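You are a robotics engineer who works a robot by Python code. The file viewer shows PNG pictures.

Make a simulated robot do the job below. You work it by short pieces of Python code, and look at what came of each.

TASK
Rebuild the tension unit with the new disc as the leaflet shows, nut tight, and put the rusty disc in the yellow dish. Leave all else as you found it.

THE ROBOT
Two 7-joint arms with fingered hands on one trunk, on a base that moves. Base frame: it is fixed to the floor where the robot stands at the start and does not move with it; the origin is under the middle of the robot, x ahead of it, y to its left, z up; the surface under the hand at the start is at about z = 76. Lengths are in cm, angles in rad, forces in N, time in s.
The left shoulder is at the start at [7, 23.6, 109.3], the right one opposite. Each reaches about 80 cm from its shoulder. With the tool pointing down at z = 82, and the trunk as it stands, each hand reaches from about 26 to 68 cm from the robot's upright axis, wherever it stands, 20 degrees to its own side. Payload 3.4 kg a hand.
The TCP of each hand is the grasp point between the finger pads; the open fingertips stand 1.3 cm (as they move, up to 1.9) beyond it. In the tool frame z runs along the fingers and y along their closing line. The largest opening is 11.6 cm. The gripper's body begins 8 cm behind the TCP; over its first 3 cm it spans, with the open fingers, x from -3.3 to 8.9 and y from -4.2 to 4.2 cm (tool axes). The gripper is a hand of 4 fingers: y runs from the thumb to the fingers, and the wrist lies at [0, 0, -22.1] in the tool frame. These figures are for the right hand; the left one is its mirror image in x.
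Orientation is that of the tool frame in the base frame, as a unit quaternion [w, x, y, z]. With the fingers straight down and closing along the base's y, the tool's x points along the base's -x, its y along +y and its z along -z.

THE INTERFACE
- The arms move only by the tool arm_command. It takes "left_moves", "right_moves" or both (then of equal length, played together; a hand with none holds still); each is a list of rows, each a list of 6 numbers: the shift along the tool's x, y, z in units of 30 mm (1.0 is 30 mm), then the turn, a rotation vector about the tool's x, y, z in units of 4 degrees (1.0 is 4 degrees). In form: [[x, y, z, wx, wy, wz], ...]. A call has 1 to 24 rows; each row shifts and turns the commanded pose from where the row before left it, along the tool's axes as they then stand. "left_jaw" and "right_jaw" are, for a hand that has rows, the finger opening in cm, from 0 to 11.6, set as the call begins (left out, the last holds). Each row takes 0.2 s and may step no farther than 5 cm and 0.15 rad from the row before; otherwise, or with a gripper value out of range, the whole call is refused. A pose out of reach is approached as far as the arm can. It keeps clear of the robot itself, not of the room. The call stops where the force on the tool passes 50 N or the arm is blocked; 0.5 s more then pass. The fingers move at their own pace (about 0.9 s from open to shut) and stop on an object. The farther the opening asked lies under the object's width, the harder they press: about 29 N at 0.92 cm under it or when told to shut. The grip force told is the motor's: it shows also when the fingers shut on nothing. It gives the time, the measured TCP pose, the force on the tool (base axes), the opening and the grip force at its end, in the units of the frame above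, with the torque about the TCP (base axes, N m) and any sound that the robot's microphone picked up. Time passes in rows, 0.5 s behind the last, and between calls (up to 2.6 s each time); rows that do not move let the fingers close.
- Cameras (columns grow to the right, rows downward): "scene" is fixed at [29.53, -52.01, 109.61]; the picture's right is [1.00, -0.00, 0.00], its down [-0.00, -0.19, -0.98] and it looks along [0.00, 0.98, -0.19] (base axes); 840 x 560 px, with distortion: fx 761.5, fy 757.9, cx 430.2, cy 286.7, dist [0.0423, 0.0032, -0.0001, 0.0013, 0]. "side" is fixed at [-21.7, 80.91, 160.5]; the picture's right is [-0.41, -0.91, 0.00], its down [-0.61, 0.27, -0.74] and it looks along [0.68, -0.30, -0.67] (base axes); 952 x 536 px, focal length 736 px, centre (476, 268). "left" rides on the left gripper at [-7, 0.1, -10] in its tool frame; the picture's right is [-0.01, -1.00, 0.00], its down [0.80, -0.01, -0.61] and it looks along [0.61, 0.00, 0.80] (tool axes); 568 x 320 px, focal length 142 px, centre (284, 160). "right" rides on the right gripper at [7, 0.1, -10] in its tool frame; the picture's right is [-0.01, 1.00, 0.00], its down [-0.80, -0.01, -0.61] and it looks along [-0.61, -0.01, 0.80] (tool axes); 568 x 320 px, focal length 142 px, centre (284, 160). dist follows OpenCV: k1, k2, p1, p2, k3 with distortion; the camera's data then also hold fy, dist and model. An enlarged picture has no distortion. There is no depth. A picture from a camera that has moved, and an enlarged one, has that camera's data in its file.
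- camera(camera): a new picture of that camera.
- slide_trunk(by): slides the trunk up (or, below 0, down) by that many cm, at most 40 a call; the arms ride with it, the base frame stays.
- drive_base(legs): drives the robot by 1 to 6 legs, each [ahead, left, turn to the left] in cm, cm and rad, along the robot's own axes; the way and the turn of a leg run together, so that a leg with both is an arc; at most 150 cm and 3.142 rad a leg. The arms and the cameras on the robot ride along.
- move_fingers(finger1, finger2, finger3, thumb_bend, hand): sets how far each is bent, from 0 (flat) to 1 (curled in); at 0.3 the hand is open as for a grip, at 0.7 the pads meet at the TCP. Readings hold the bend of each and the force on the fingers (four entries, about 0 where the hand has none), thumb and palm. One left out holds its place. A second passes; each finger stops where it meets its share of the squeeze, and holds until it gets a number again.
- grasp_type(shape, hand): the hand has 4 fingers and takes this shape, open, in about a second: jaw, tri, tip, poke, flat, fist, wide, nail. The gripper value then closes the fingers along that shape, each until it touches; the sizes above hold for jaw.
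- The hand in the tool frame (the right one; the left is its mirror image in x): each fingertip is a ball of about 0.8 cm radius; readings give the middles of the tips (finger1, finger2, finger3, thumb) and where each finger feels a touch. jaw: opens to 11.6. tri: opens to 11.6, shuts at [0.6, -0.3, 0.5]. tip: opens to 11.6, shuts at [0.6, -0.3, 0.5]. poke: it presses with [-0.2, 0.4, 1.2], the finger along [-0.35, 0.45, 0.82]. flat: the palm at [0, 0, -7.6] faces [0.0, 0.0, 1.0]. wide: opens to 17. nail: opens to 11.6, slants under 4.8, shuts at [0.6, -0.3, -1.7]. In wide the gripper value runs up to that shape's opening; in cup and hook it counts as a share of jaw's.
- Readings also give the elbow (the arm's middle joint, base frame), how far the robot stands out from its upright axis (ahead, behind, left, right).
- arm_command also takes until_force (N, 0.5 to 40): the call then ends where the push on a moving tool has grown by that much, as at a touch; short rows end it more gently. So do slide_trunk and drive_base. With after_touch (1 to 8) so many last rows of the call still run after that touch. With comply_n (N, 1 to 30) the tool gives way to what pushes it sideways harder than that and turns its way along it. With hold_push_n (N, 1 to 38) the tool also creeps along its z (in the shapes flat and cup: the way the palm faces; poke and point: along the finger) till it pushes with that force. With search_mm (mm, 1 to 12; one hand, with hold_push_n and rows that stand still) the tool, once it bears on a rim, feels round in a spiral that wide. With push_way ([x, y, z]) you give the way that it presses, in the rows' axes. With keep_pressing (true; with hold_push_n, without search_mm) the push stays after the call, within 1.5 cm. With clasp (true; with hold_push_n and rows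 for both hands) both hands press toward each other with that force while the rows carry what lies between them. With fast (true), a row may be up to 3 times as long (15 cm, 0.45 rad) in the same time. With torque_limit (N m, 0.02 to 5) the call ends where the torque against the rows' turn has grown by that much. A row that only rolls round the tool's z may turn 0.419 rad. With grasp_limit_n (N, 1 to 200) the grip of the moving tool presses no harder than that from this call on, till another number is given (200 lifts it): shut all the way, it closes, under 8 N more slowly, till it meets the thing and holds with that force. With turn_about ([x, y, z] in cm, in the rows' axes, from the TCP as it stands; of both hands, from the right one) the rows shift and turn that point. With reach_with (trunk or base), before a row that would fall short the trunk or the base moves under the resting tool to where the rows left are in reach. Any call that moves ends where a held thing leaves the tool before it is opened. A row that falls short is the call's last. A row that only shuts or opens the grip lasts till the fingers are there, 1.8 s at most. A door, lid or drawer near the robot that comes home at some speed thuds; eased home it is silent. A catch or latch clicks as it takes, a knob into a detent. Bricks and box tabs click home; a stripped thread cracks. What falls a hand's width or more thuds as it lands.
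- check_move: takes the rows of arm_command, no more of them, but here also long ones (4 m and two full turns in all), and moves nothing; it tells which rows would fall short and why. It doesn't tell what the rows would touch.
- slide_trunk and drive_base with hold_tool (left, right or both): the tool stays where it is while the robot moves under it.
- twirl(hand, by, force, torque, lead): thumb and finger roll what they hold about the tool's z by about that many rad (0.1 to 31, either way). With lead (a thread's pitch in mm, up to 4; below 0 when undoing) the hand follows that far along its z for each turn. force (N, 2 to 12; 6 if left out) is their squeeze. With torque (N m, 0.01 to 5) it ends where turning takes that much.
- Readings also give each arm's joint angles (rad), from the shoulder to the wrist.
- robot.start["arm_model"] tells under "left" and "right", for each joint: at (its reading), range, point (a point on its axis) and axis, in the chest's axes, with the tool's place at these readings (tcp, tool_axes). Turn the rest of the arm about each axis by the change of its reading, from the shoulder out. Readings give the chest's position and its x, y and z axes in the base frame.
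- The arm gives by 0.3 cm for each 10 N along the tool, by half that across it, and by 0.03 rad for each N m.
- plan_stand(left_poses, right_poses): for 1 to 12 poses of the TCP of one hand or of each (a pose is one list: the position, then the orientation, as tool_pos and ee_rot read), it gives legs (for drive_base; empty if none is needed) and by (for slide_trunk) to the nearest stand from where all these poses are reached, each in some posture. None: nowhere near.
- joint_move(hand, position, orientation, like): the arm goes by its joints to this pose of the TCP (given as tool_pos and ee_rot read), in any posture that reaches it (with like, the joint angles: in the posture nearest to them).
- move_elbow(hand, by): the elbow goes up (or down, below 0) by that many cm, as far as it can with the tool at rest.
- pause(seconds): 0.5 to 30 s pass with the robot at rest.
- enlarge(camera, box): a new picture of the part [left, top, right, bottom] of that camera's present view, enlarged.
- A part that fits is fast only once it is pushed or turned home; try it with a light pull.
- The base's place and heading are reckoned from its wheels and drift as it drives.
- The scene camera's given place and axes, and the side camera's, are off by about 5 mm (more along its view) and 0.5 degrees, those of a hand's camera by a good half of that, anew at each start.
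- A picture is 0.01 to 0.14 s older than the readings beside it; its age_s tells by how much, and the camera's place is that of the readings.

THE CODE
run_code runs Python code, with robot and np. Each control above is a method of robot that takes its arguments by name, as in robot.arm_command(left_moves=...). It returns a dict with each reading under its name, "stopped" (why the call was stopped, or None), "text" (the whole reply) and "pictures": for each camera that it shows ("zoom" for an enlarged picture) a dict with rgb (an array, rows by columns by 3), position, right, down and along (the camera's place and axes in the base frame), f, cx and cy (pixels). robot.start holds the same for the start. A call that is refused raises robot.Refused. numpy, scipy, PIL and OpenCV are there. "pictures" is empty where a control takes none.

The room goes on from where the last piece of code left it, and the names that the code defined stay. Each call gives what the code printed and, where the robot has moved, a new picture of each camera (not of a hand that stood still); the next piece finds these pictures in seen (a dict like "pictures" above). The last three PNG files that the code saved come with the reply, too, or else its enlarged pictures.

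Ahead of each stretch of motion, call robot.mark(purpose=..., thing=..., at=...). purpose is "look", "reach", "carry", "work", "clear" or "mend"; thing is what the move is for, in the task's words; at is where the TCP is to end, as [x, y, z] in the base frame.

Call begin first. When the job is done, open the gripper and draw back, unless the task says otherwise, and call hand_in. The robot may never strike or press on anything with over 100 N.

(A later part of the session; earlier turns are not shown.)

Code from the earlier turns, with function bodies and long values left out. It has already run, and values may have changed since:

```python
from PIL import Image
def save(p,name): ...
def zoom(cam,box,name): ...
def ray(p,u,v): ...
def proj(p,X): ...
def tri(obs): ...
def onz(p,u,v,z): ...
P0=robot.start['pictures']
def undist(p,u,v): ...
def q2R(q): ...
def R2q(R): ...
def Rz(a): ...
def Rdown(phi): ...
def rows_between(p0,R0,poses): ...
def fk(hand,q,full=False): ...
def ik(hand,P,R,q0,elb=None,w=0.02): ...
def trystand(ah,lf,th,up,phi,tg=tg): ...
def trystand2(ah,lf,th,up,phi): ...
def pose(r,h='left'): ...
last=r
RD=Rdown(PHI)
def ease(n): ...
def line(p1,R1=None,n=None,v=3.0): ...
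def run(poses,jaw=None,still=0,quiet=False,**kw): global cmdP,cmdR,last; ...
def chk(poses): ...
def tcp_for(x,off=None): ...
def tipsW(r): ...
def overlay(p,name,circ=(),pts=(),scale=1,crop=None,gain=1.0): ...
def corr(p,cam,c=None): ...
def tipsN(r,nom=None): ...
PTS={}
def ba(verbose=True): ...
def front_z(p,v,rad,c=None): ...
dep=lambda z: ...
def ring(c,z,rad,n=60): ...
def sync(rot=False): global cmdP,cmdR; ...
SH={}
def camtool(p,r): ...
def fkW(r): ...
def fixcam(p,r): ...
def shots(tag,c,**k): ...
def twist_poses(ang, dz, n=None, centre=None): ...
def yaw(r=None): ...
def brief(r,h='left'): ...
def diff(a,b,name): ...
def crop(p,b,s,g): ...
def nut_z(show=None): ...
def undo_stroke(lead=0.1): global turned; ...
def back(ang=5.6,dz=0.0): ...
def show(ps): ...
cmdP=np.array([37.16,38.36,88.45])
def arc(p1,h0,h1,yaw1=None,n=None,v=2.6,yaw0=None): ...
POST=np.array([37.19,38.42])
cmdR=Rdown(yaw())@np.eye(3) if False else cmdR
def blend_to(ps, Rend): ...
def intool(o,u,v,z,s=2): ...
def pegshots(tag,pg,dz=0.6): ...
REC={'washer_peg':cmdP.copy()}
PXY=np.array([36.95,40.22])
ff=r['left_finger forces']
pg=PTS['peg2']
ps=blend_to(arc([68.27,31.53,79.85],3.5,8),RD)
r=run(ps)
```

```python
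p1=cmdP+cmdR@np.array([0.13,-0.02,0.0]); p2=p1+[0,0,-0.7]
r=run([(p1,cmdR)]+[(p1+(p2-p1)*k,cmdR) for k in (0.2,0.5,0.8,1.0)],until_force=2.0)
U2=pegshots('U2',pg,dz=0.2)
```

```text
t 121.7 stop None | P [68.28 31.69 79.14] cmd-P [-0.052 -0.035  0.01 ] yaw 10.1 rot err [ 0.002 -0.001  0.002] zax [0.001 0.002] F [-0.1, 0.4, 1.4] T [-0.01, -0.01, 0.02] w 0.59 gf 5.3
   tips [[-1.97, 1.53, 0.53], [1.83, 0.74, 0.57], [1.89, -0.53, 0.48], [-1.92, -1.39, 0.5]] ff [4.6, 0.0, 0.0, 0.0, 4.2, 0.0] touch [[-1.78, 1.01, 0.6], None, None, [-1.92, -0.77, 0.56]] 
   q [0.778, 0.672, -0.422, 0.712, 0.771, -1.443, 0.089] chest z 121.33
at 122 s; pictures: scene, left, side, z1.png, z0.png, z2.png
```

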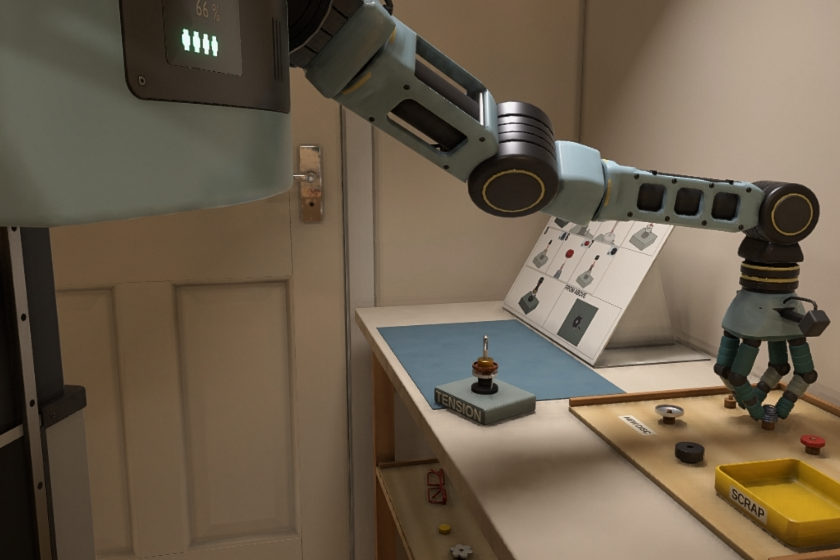

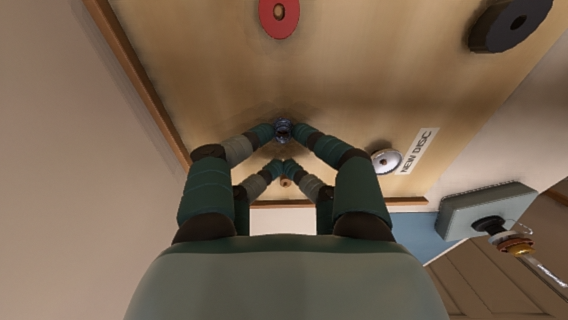

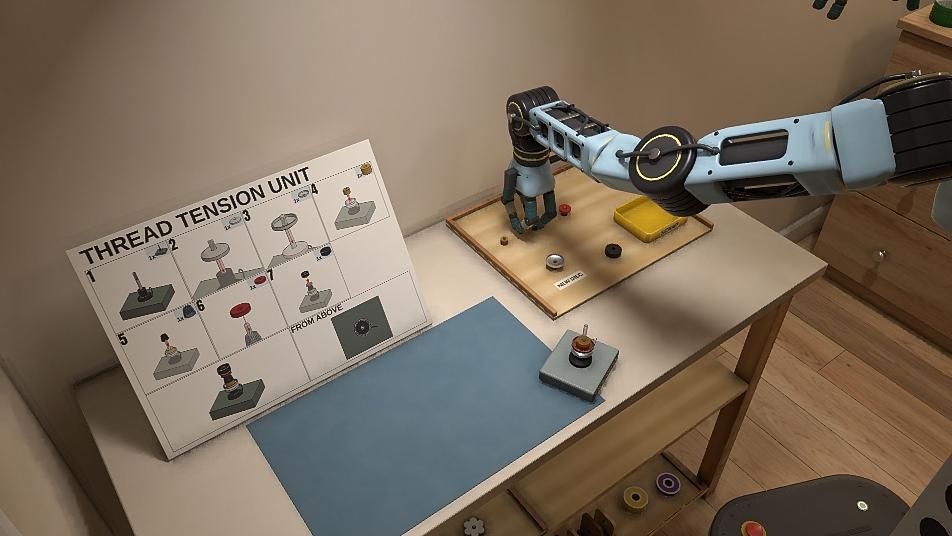

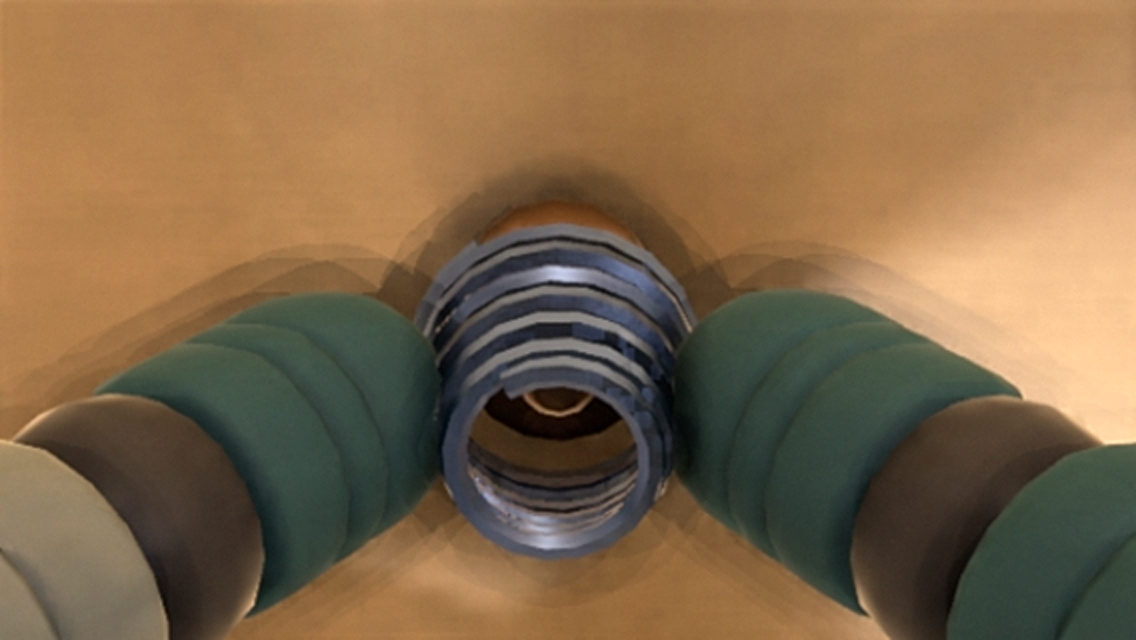

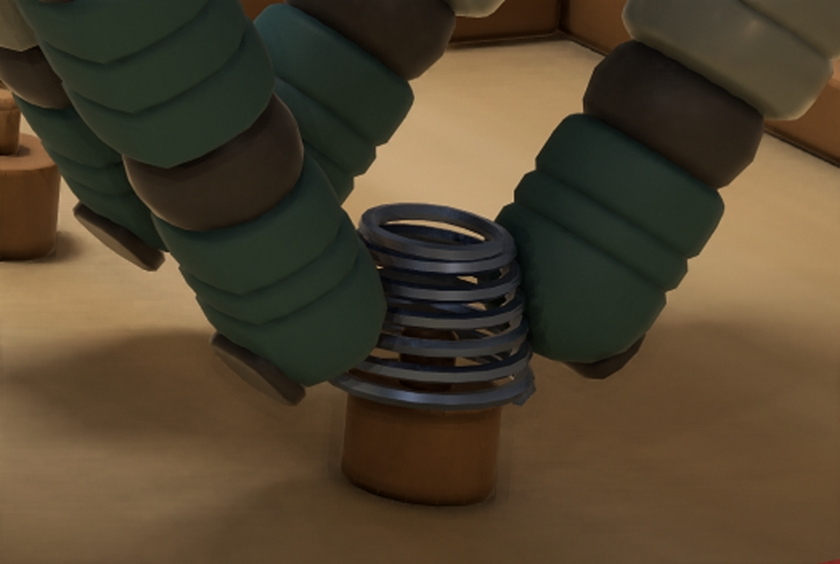

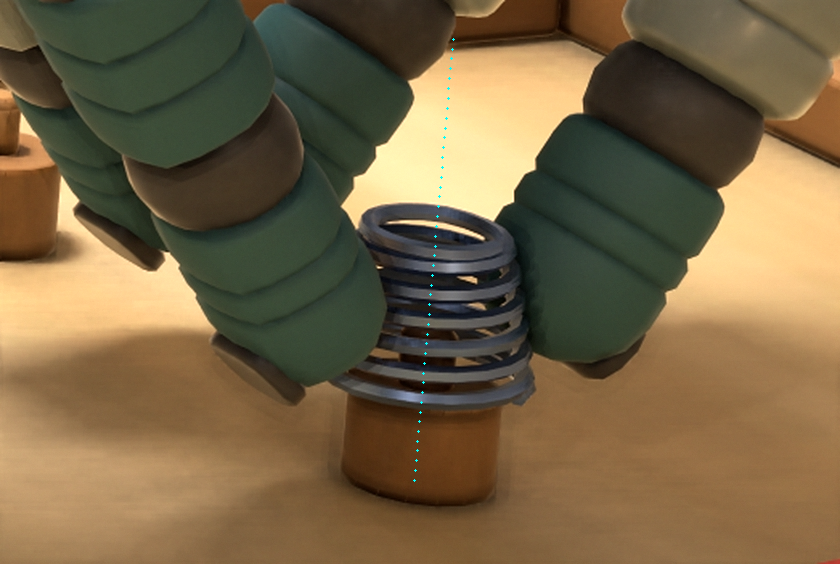

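```python
REC['spring_peg']=cmdP.copy()
robot.mark(purpose="clear",thing="spring",at=[float(v) for v in cmdP+[0,0,2]])
r=run([(cmdP,cmdR)]*2+line(cmdP+[0,0,2.2],n=3),jaw=3.0)
U3=pegshots('U3',pg,dz=0.2)
sp=corr(zoom('scene',[464,345,508,385],'z0.png'),'scene')
overlay(sp,'z3.png',pts=ring(POST,82.46,0.975)+ring(POST,81.78,1.59),gain=1.5)
```

```text
t 124.0 stop None | P [68.29 31.65 81.3 ] cmd-P [-0.062  0.005  0.05 ] yaw 10.1 rot err [ 0.002 -0.001  0.002] zax [0.001 0.002] F [1.3, -0.4, -0.4] T [-0.02, 0.01, 0.0] w 3.06 gf 0.1
   tips [[-1.94, 2.32, 0.5], [1.86, 2.28, 0.36], [1.88, -2.31, 0.56], [-1.92, -2.35, 0.48]] ff [0.1, 0.1, 0.1, 0.0, 0.1, 0.0] touch None 
   q [0.766, 0.703, -0.408, 0.801, 0.78, -1.508, 0.119] chest z 121.33
at 124 s; pictures: scene, left, side, z2.png, z0.png, z3.png
```

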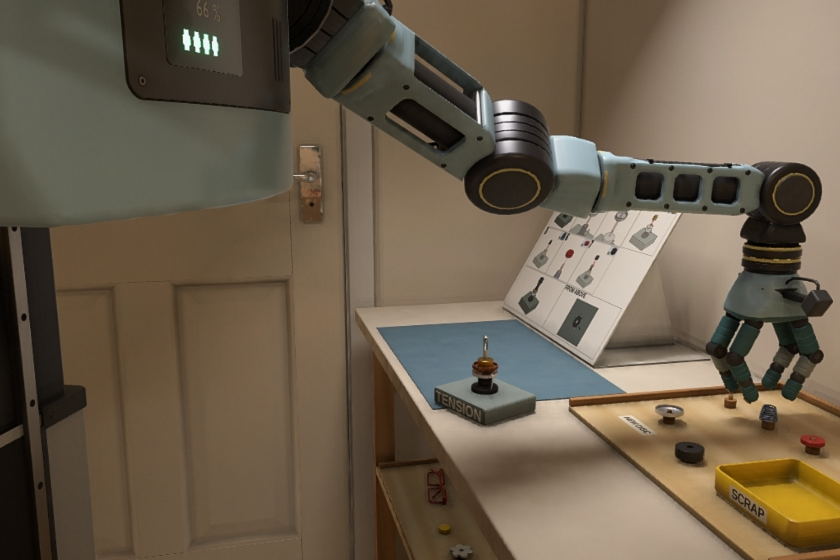

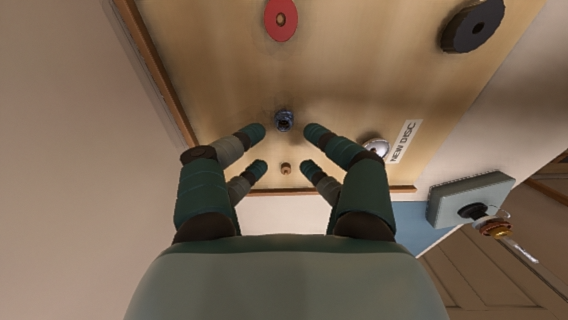

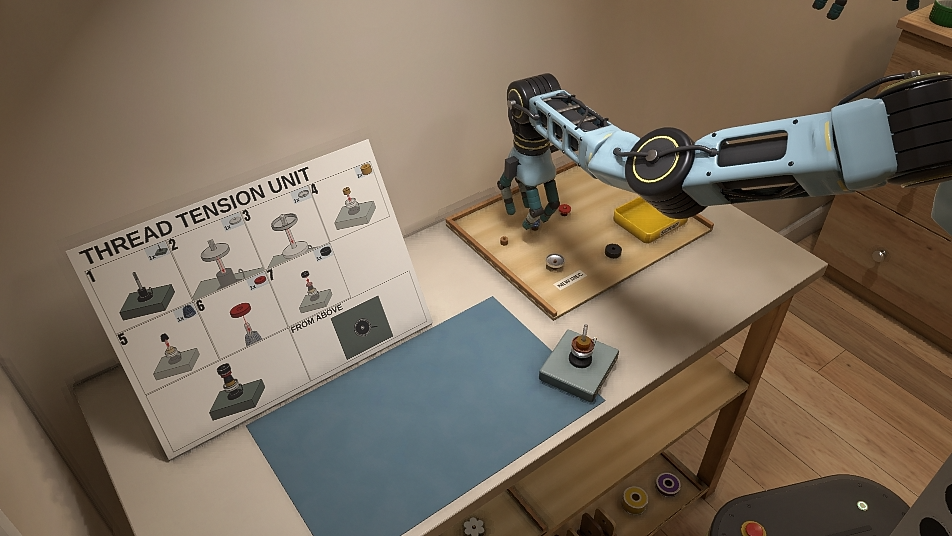

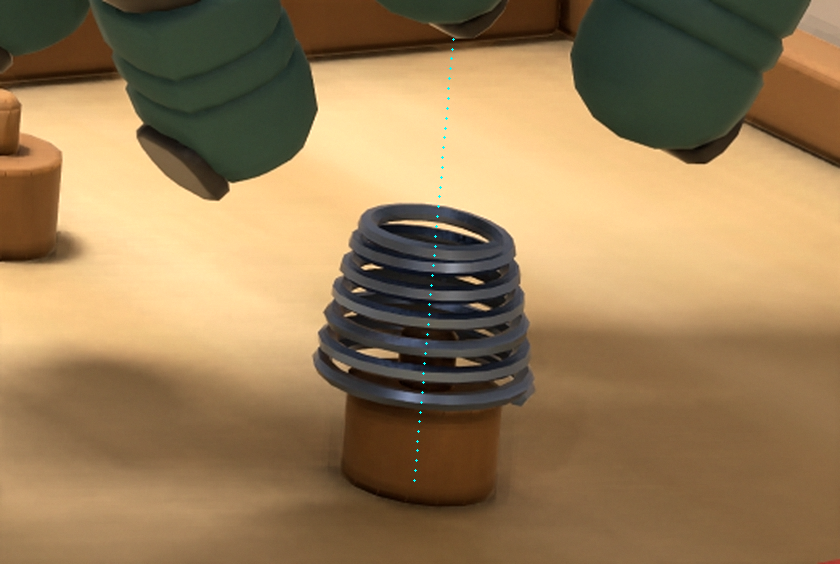

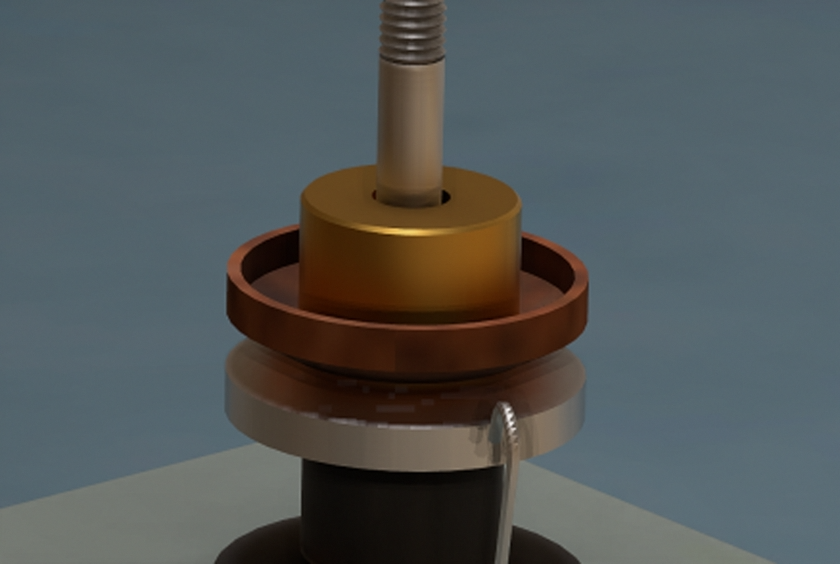

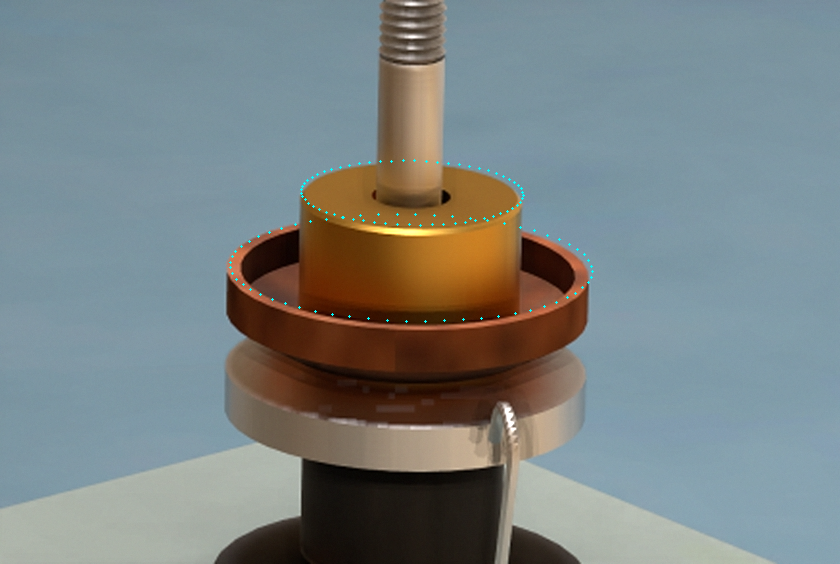

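```python
robot.mark(purpose="reach",thing="brass spacer",at=[37.0,40.22,82.85])
PXY=np.array([36.98,40.22])
ps=blend_to(arc([PXY[0],PXY[1],87.4],8,4.5),RD)
ps+=[(np.array([PXY[0],PXY[1],87.4+(83.5-87.4)*k]),RD) for k in (0.2,0.42,0.64,0.83,0.95,1.0)]
r=run(ps,jaw=2.5)
def postshots(tag,z,lbox=(239,100,329,160)):
    o={'state':last}
    o['l']=fixcam(zoom('left',list(lbox),'z0.png'),last); overlay(o['l'],'z1.png',scale=2,gain=1.7)
    u,v=proj(corr(P0['scene'],'scene'),[POST[0],POST[1],z])
    o['c']=zoom('scene',[int(u-28),int(v-24),int(u+28),int(v+24)],'z0.png')
    overlay(corr(o['c'],'scene'),'z2.png',pts=[np.array([POST[0],POST[1],h]) for h in np.arange(80,88,0.2)],gain=1.7)
    SH[tag]=o; return o
V1=postshots('V1',82.6)
```

```text
t 128.3 stop None | P [36.88 40.1  83.54] cmd-P [ 0.1   0.12 -0.04] yaw 10.1 rot err [ 0.002 -0.001  0.002] zax [0.001 0.002] F [0.7, 0.0, -0.1] T [-0.03, -0.03, -0.01] w 2.38 gf 0.0
   tips [[-1.94, 2.03, 0.38], [1.89, 1.95, 0.49], [1.96, -1.99, 0.4], [-1.88, -2.07, 0.48]] ff [0.0, 0.1, 0.0, 0.1, 0.0, 0.1] touch None 
   q [-0.845, 0.599, 0.852, 2.033, 0.944, -1.625, 0.044] chest z 121.27
at 128 s; pictures: scene, left, side, z1.png, z0.png, z2.png
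```

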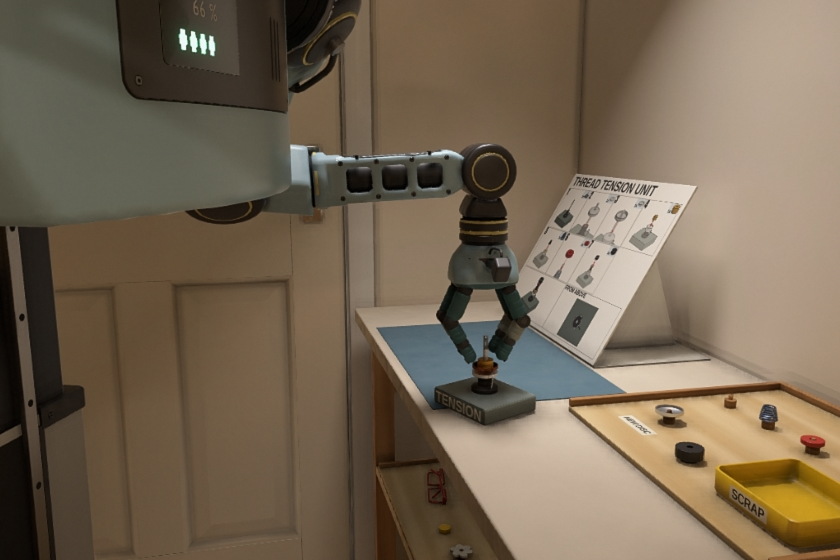

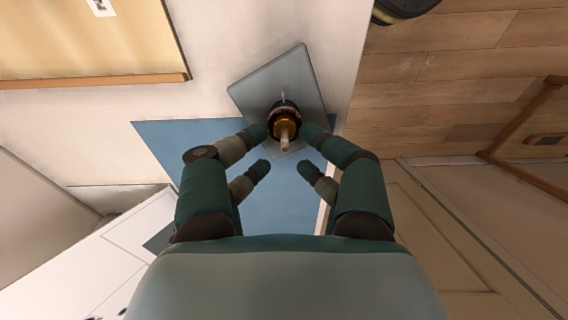

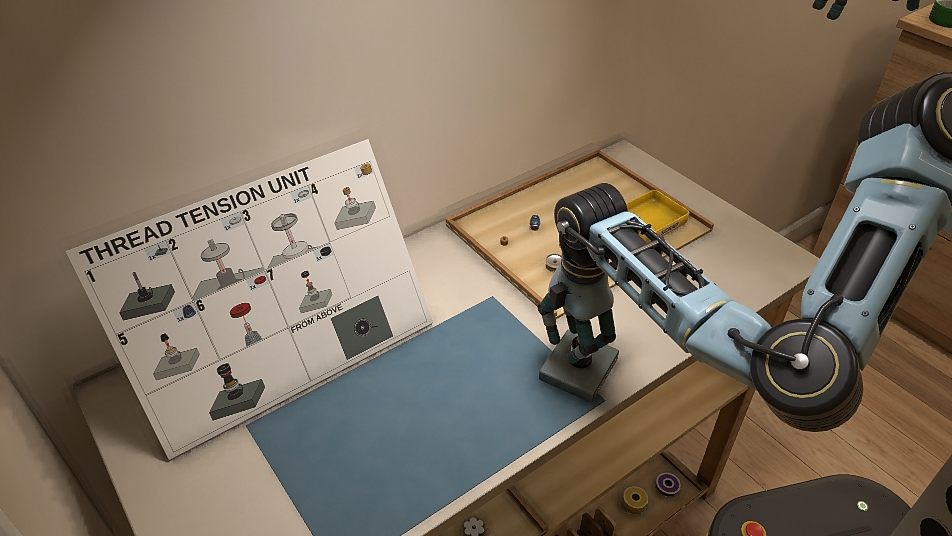

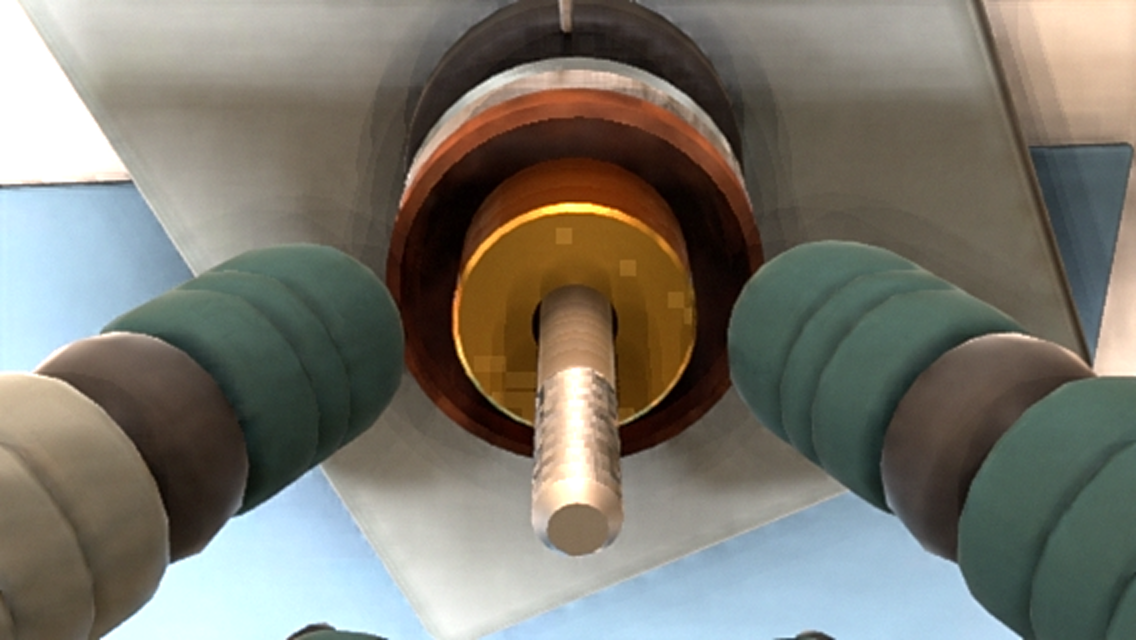

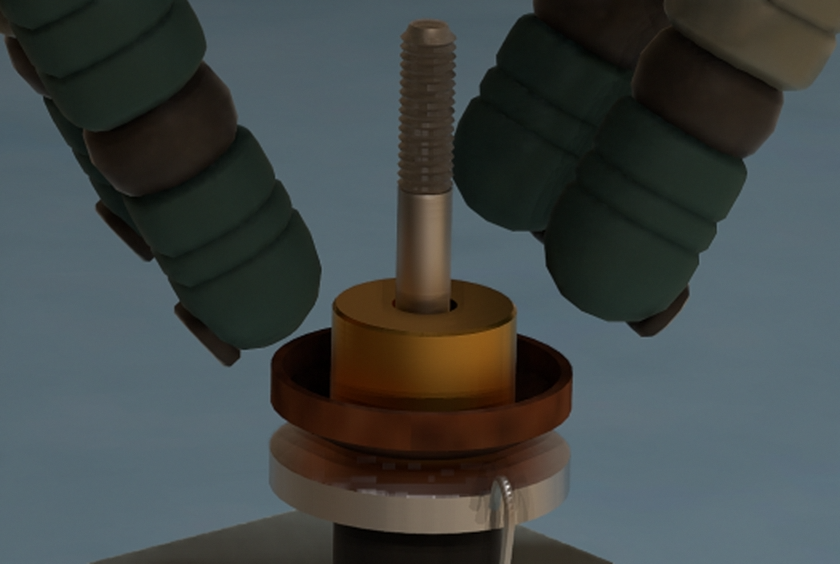

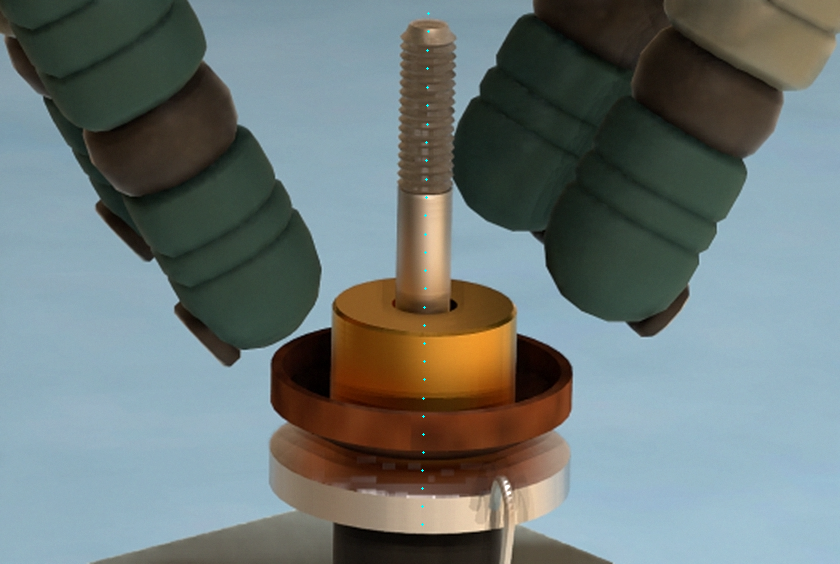

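```python
p1=cmdP+cmdR@np.array([0,-0.07,0.1]); p2=p1+[0,0,-0.62]
r=run([(p1,cmdR)]+[(p1+(p2-p1)*k,cmdR) for k in (0.25,0.5,0.75,0.9,1.0)],jaw=2.15,until_force=4.0)
if r['stopped']: cmdP[2]=pose(r)[0][2]
V2=postshots('V2',82.6)
```

```text
t 129.8 stop None | P [36.81 40.26 82.75] cmd-P [ 0.101 -0.052  0.03 ] yaw 10.1 rot err [ 0.002 -0.001  0.002] zax [0.001 0.002] F [-0.3, -0.6, 1.7] T [-0.07, 0.02, 0.01] w 1.99 gf 0.0
   tips [[-1.92, 1.96, 0.44], [1.97, 1.76, 0.52], [1.92, -1.87, 0.5], [-1.91, -1.89, 0.51]] ff [0.0, 0.0, 0.0, 0.1, 0.0, 0.1] touch None 
   q [-0.841, 0.595, 0.834, 2.021, 0.934, -1.607, 0.04] chest z 121.27
at 130 s; pictures: scene, left, side, z1.png, z0.png, z2.png
```

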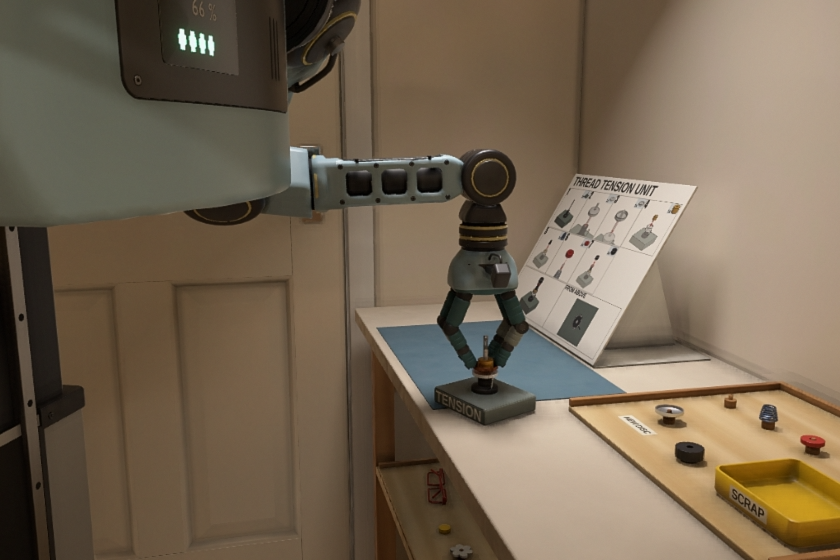

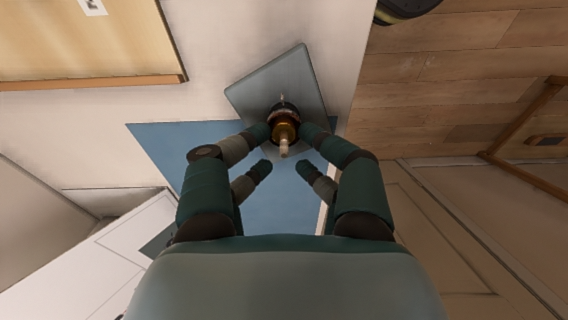

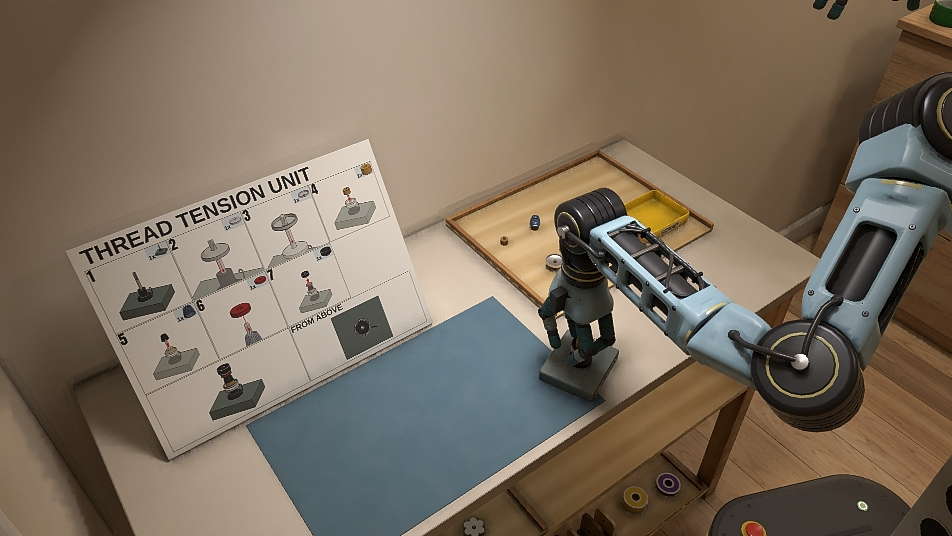

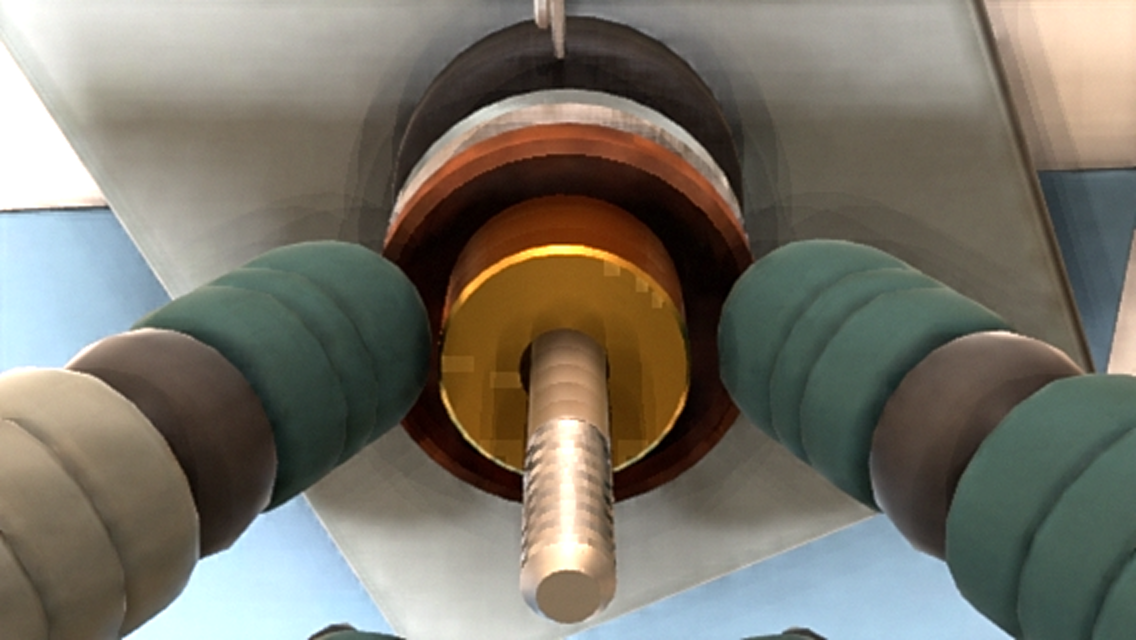

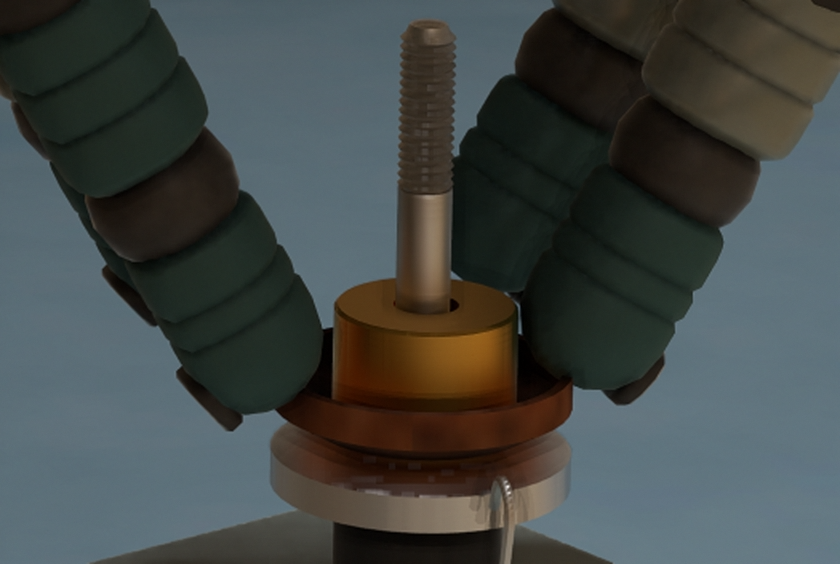

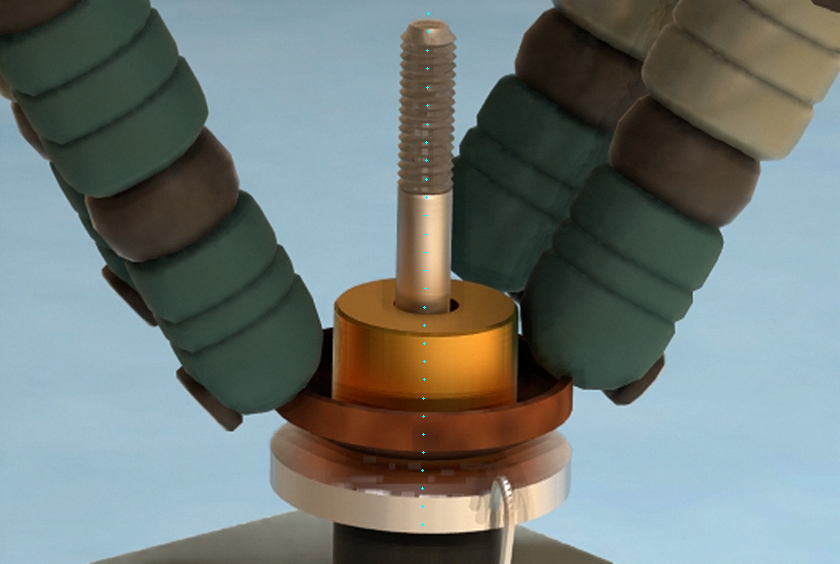

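```python
r=run(line(cmdP+[0,0,0.06],n=2),jaw=0,still=4,grasp_limit_n=5)
V3=postshots('V3',82.6); Image.open('z2.png').save('z3.png')
ff=r['left_finger forces']
if min(ff[0],ff[4])>1.5:
    robot.mark(purpose="carry",thing="brass spacer, to a peg on the tray",at=[66.8,38.4,79.0])
    r=run(line(cmdP+[0,0,3.0],n=7),until_force=4)
    V4=postshots('V4',84.0)
```

```text
t 131.8 stop None | P [36.97 40.1  83.11] cmd-P [-0.059  0.108 -0.27 ] yaw 10.2 rot err [-0.001 -0.004  0.004] zax [ 0.004 -0.001] F [-0.06, 0.01, 3.6] T [-0.13, -0.01, 0.0] w 0.82 gf 4.9
   tips [[-1.84, 1.28, 0.33], [1.95, 0.41, 0.34], [1.94, -0.54, 0.37], [-1.92, -1.2, 0.32]] ff [5.2, 0.0, 0.1, 0.1, 5.1, 0.0] touch [[-1.62, 1.19, 0.8], None, None, [-1.83, -1.02, 0.76]] 
   q [-0.841, 0.597, 0.843, 2.021, 0.941, -1.613, 0.037] chest z 121.27
t 134.0 stop None | P [36.86 40.23 85.74] cmd-P [ 0.051 -0.022  0.1  ] yaw 10.2 rot err [ 0.    -0.003  0.004] zax [0.003 0.   ] F [0.7, 0.1, -1.6] T [0.03, -0.01, 0.02] w 0.21 gf 5.1
   tips [[-1.91, 0.87, 0.35], [1.92, 0.23, 0.46], [1.89, -0.54, 0.47], [-1.9, -0.9, 0.37]] ff [2.1, 0.0, 0.1, 0.0, 2.0, 0.1] touch [[-1.86, 0.31, 0.24], None, None, [-1.71, -0.27, 0.46]] 
   q [-0.866, 0.614, 0.913, 2.079, 0.988, -1.677, 0.063] chest z 121.34
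at 134 s; pictures: scene, left, side, z1.png, z0.png, z2.png
```

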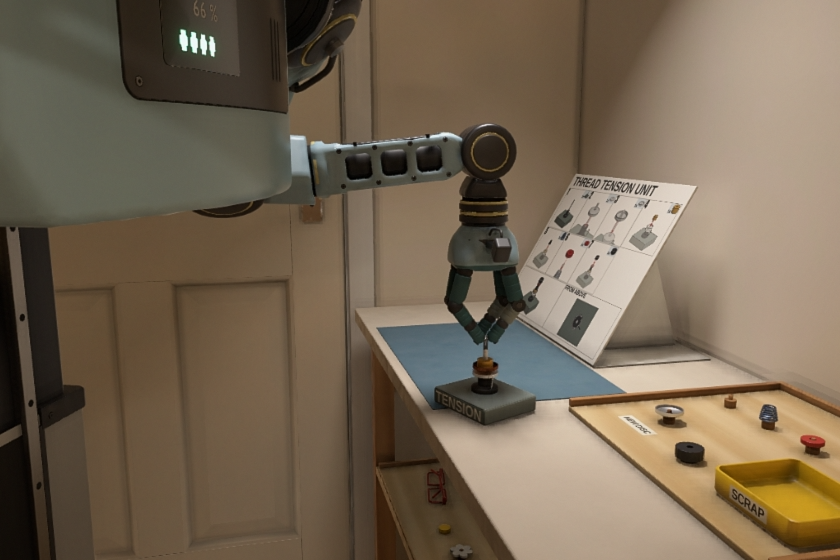

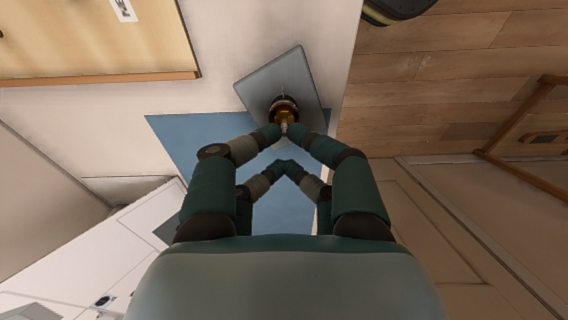

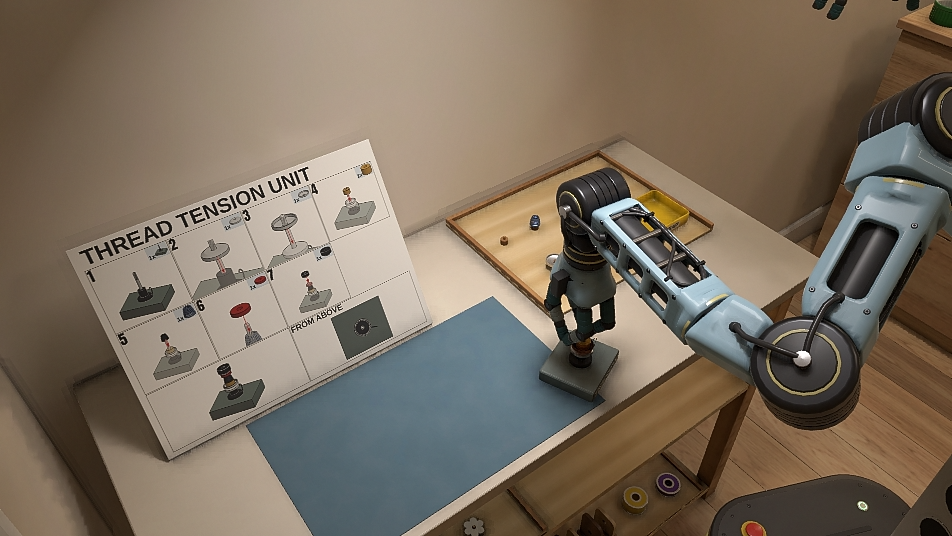

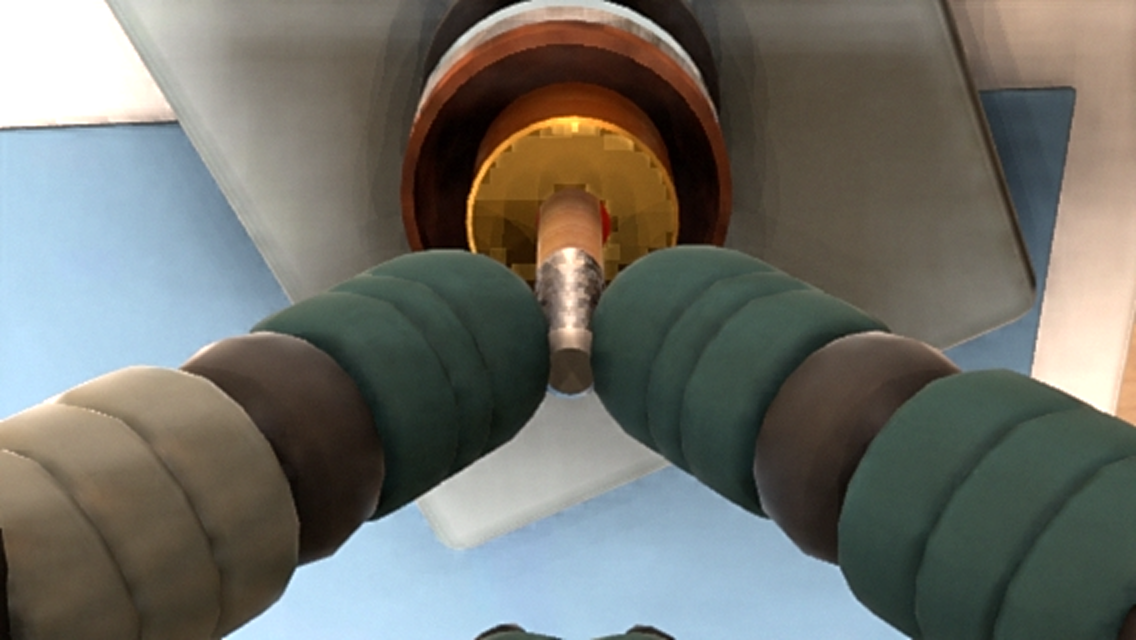

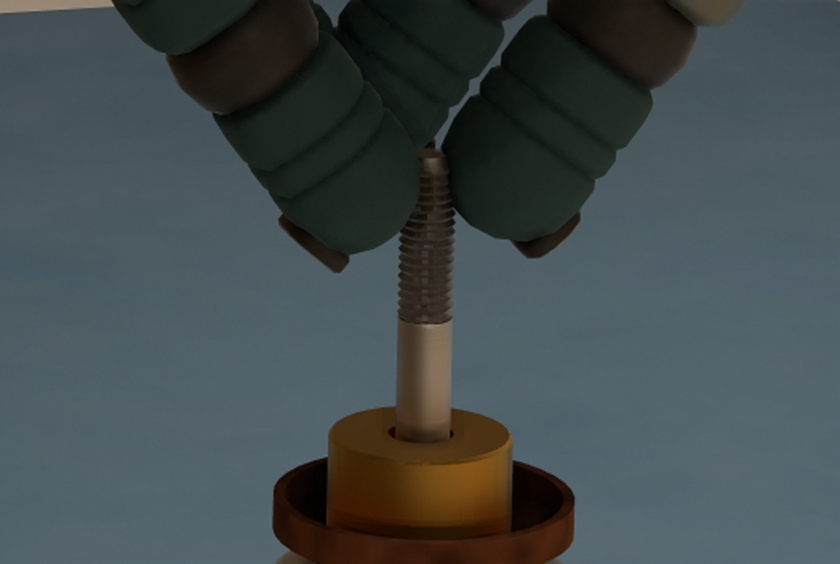

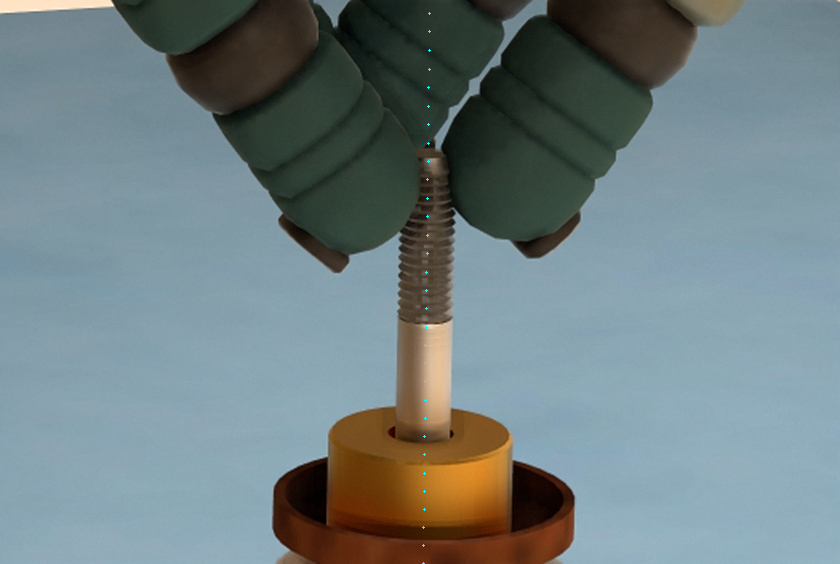

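```python
overlay(V3['c'],'z1.png',gain=1.8); overlay(V3['l'],'z2.png',scale=2,gain=1.7)
```

```text
at 134 s; pictures: z1.png, z2.png
```

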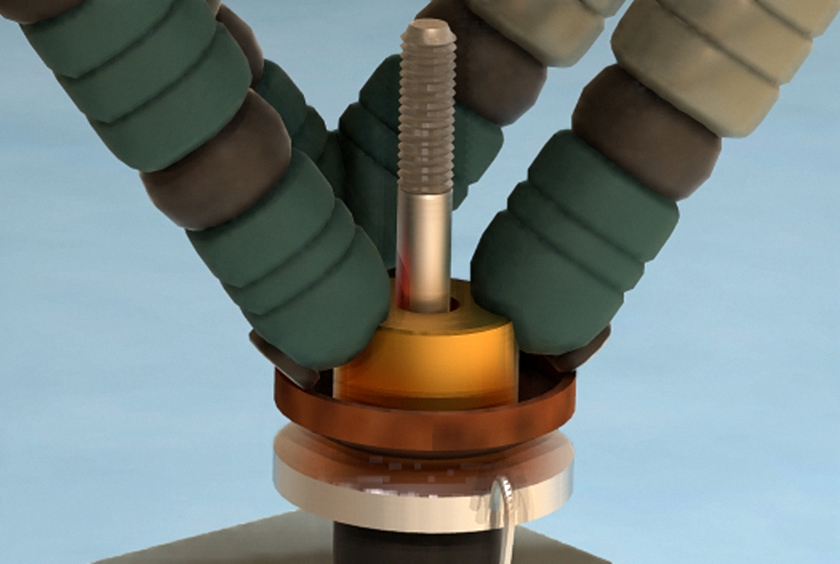

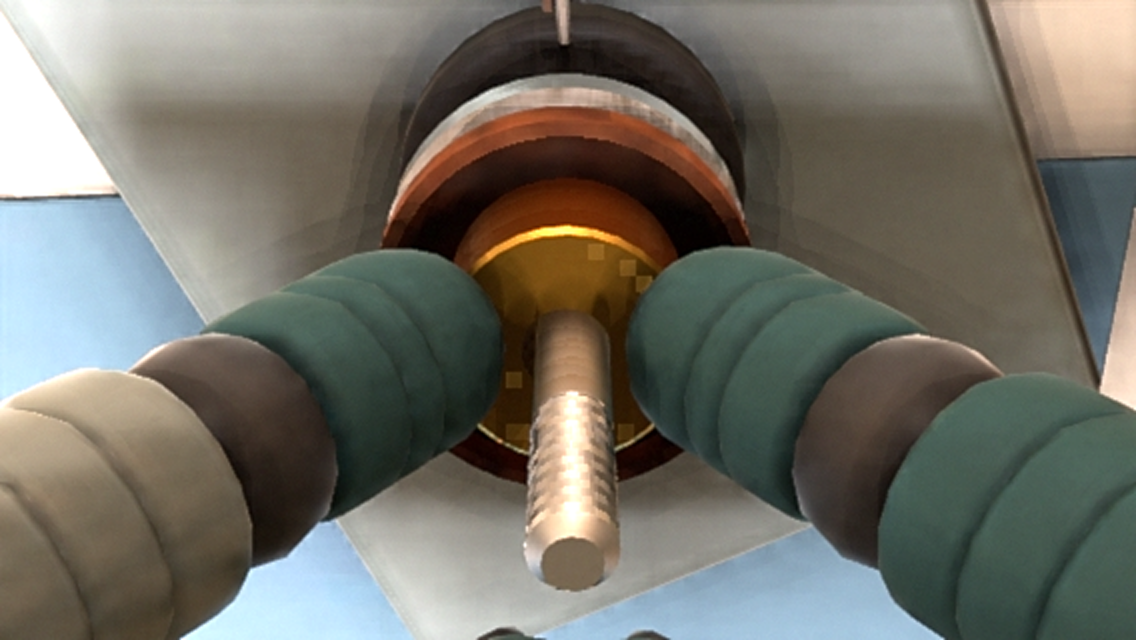

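```python
robot.mark(purpose="mend",thing="brass spacer: grip it anew with the nails",at=[36.95,40.22,81.0])
r=robot.grasp_type(shape='nail',hand='left'); last=r; brief(r)
r=run(line([36.95,40.21,84.3],RD,n=5),jaw=2.9)
W1=postshots('W1',84.0,lbox=(224,100,344,190))
```

```text
t 134.9 stop None | P [36.85 40.23 85.77] cmd-P [ 0.061 -0.022  0.07 ] yaw 10.2 rot err [ 0.    -0.003  0.004] zax [0.003 0.   ] F [0.1, 1.2, -0.3] T [0.02, -0.02, 0.01] w 11.39 gf 0.1
   tips [[-1.92, 6.36, 0.63], [1.89, 6.03, 0.74], [1.87, -5.92, 0.72], [-1.82, -6.23, 0.63]] ff [0.1, 0.1, 0.1, 0.0, 0.0, 0.0] touch None 
   q [-0.866, 0.614, 0.915, 2.077, 0.99, -1.677, 0.063] chest z 121.34
t 136.6 stop None | P [36.83 40.12 84.35] cmd-P [ 0.12  0.09 -0.05] yaw 10.2 rot err [ 0.    -0.003  0.004] zax [0.003 0.   ] F [0.7, 0.2, 0.3] T [-0.05, 0.01, 0.01] w 3.31 gf 2.5
   tips [[-1.96, 2.46, -1.71], [1.9, 2.45, -1.67], [1.9, -2.38, -1.69], [-1.96, -2.41, -1.64]] ff [0.0, 0.0, 0.0, 0.0, 0.0, 0.0] touch None 
   q [-0.86, 0.607, 0.873, 2.051, 0.965, -1.637, 0.056] chest z 121.34
at 137 s; pictures: scene, left, side, z1.png, z0.png, z2.png
```

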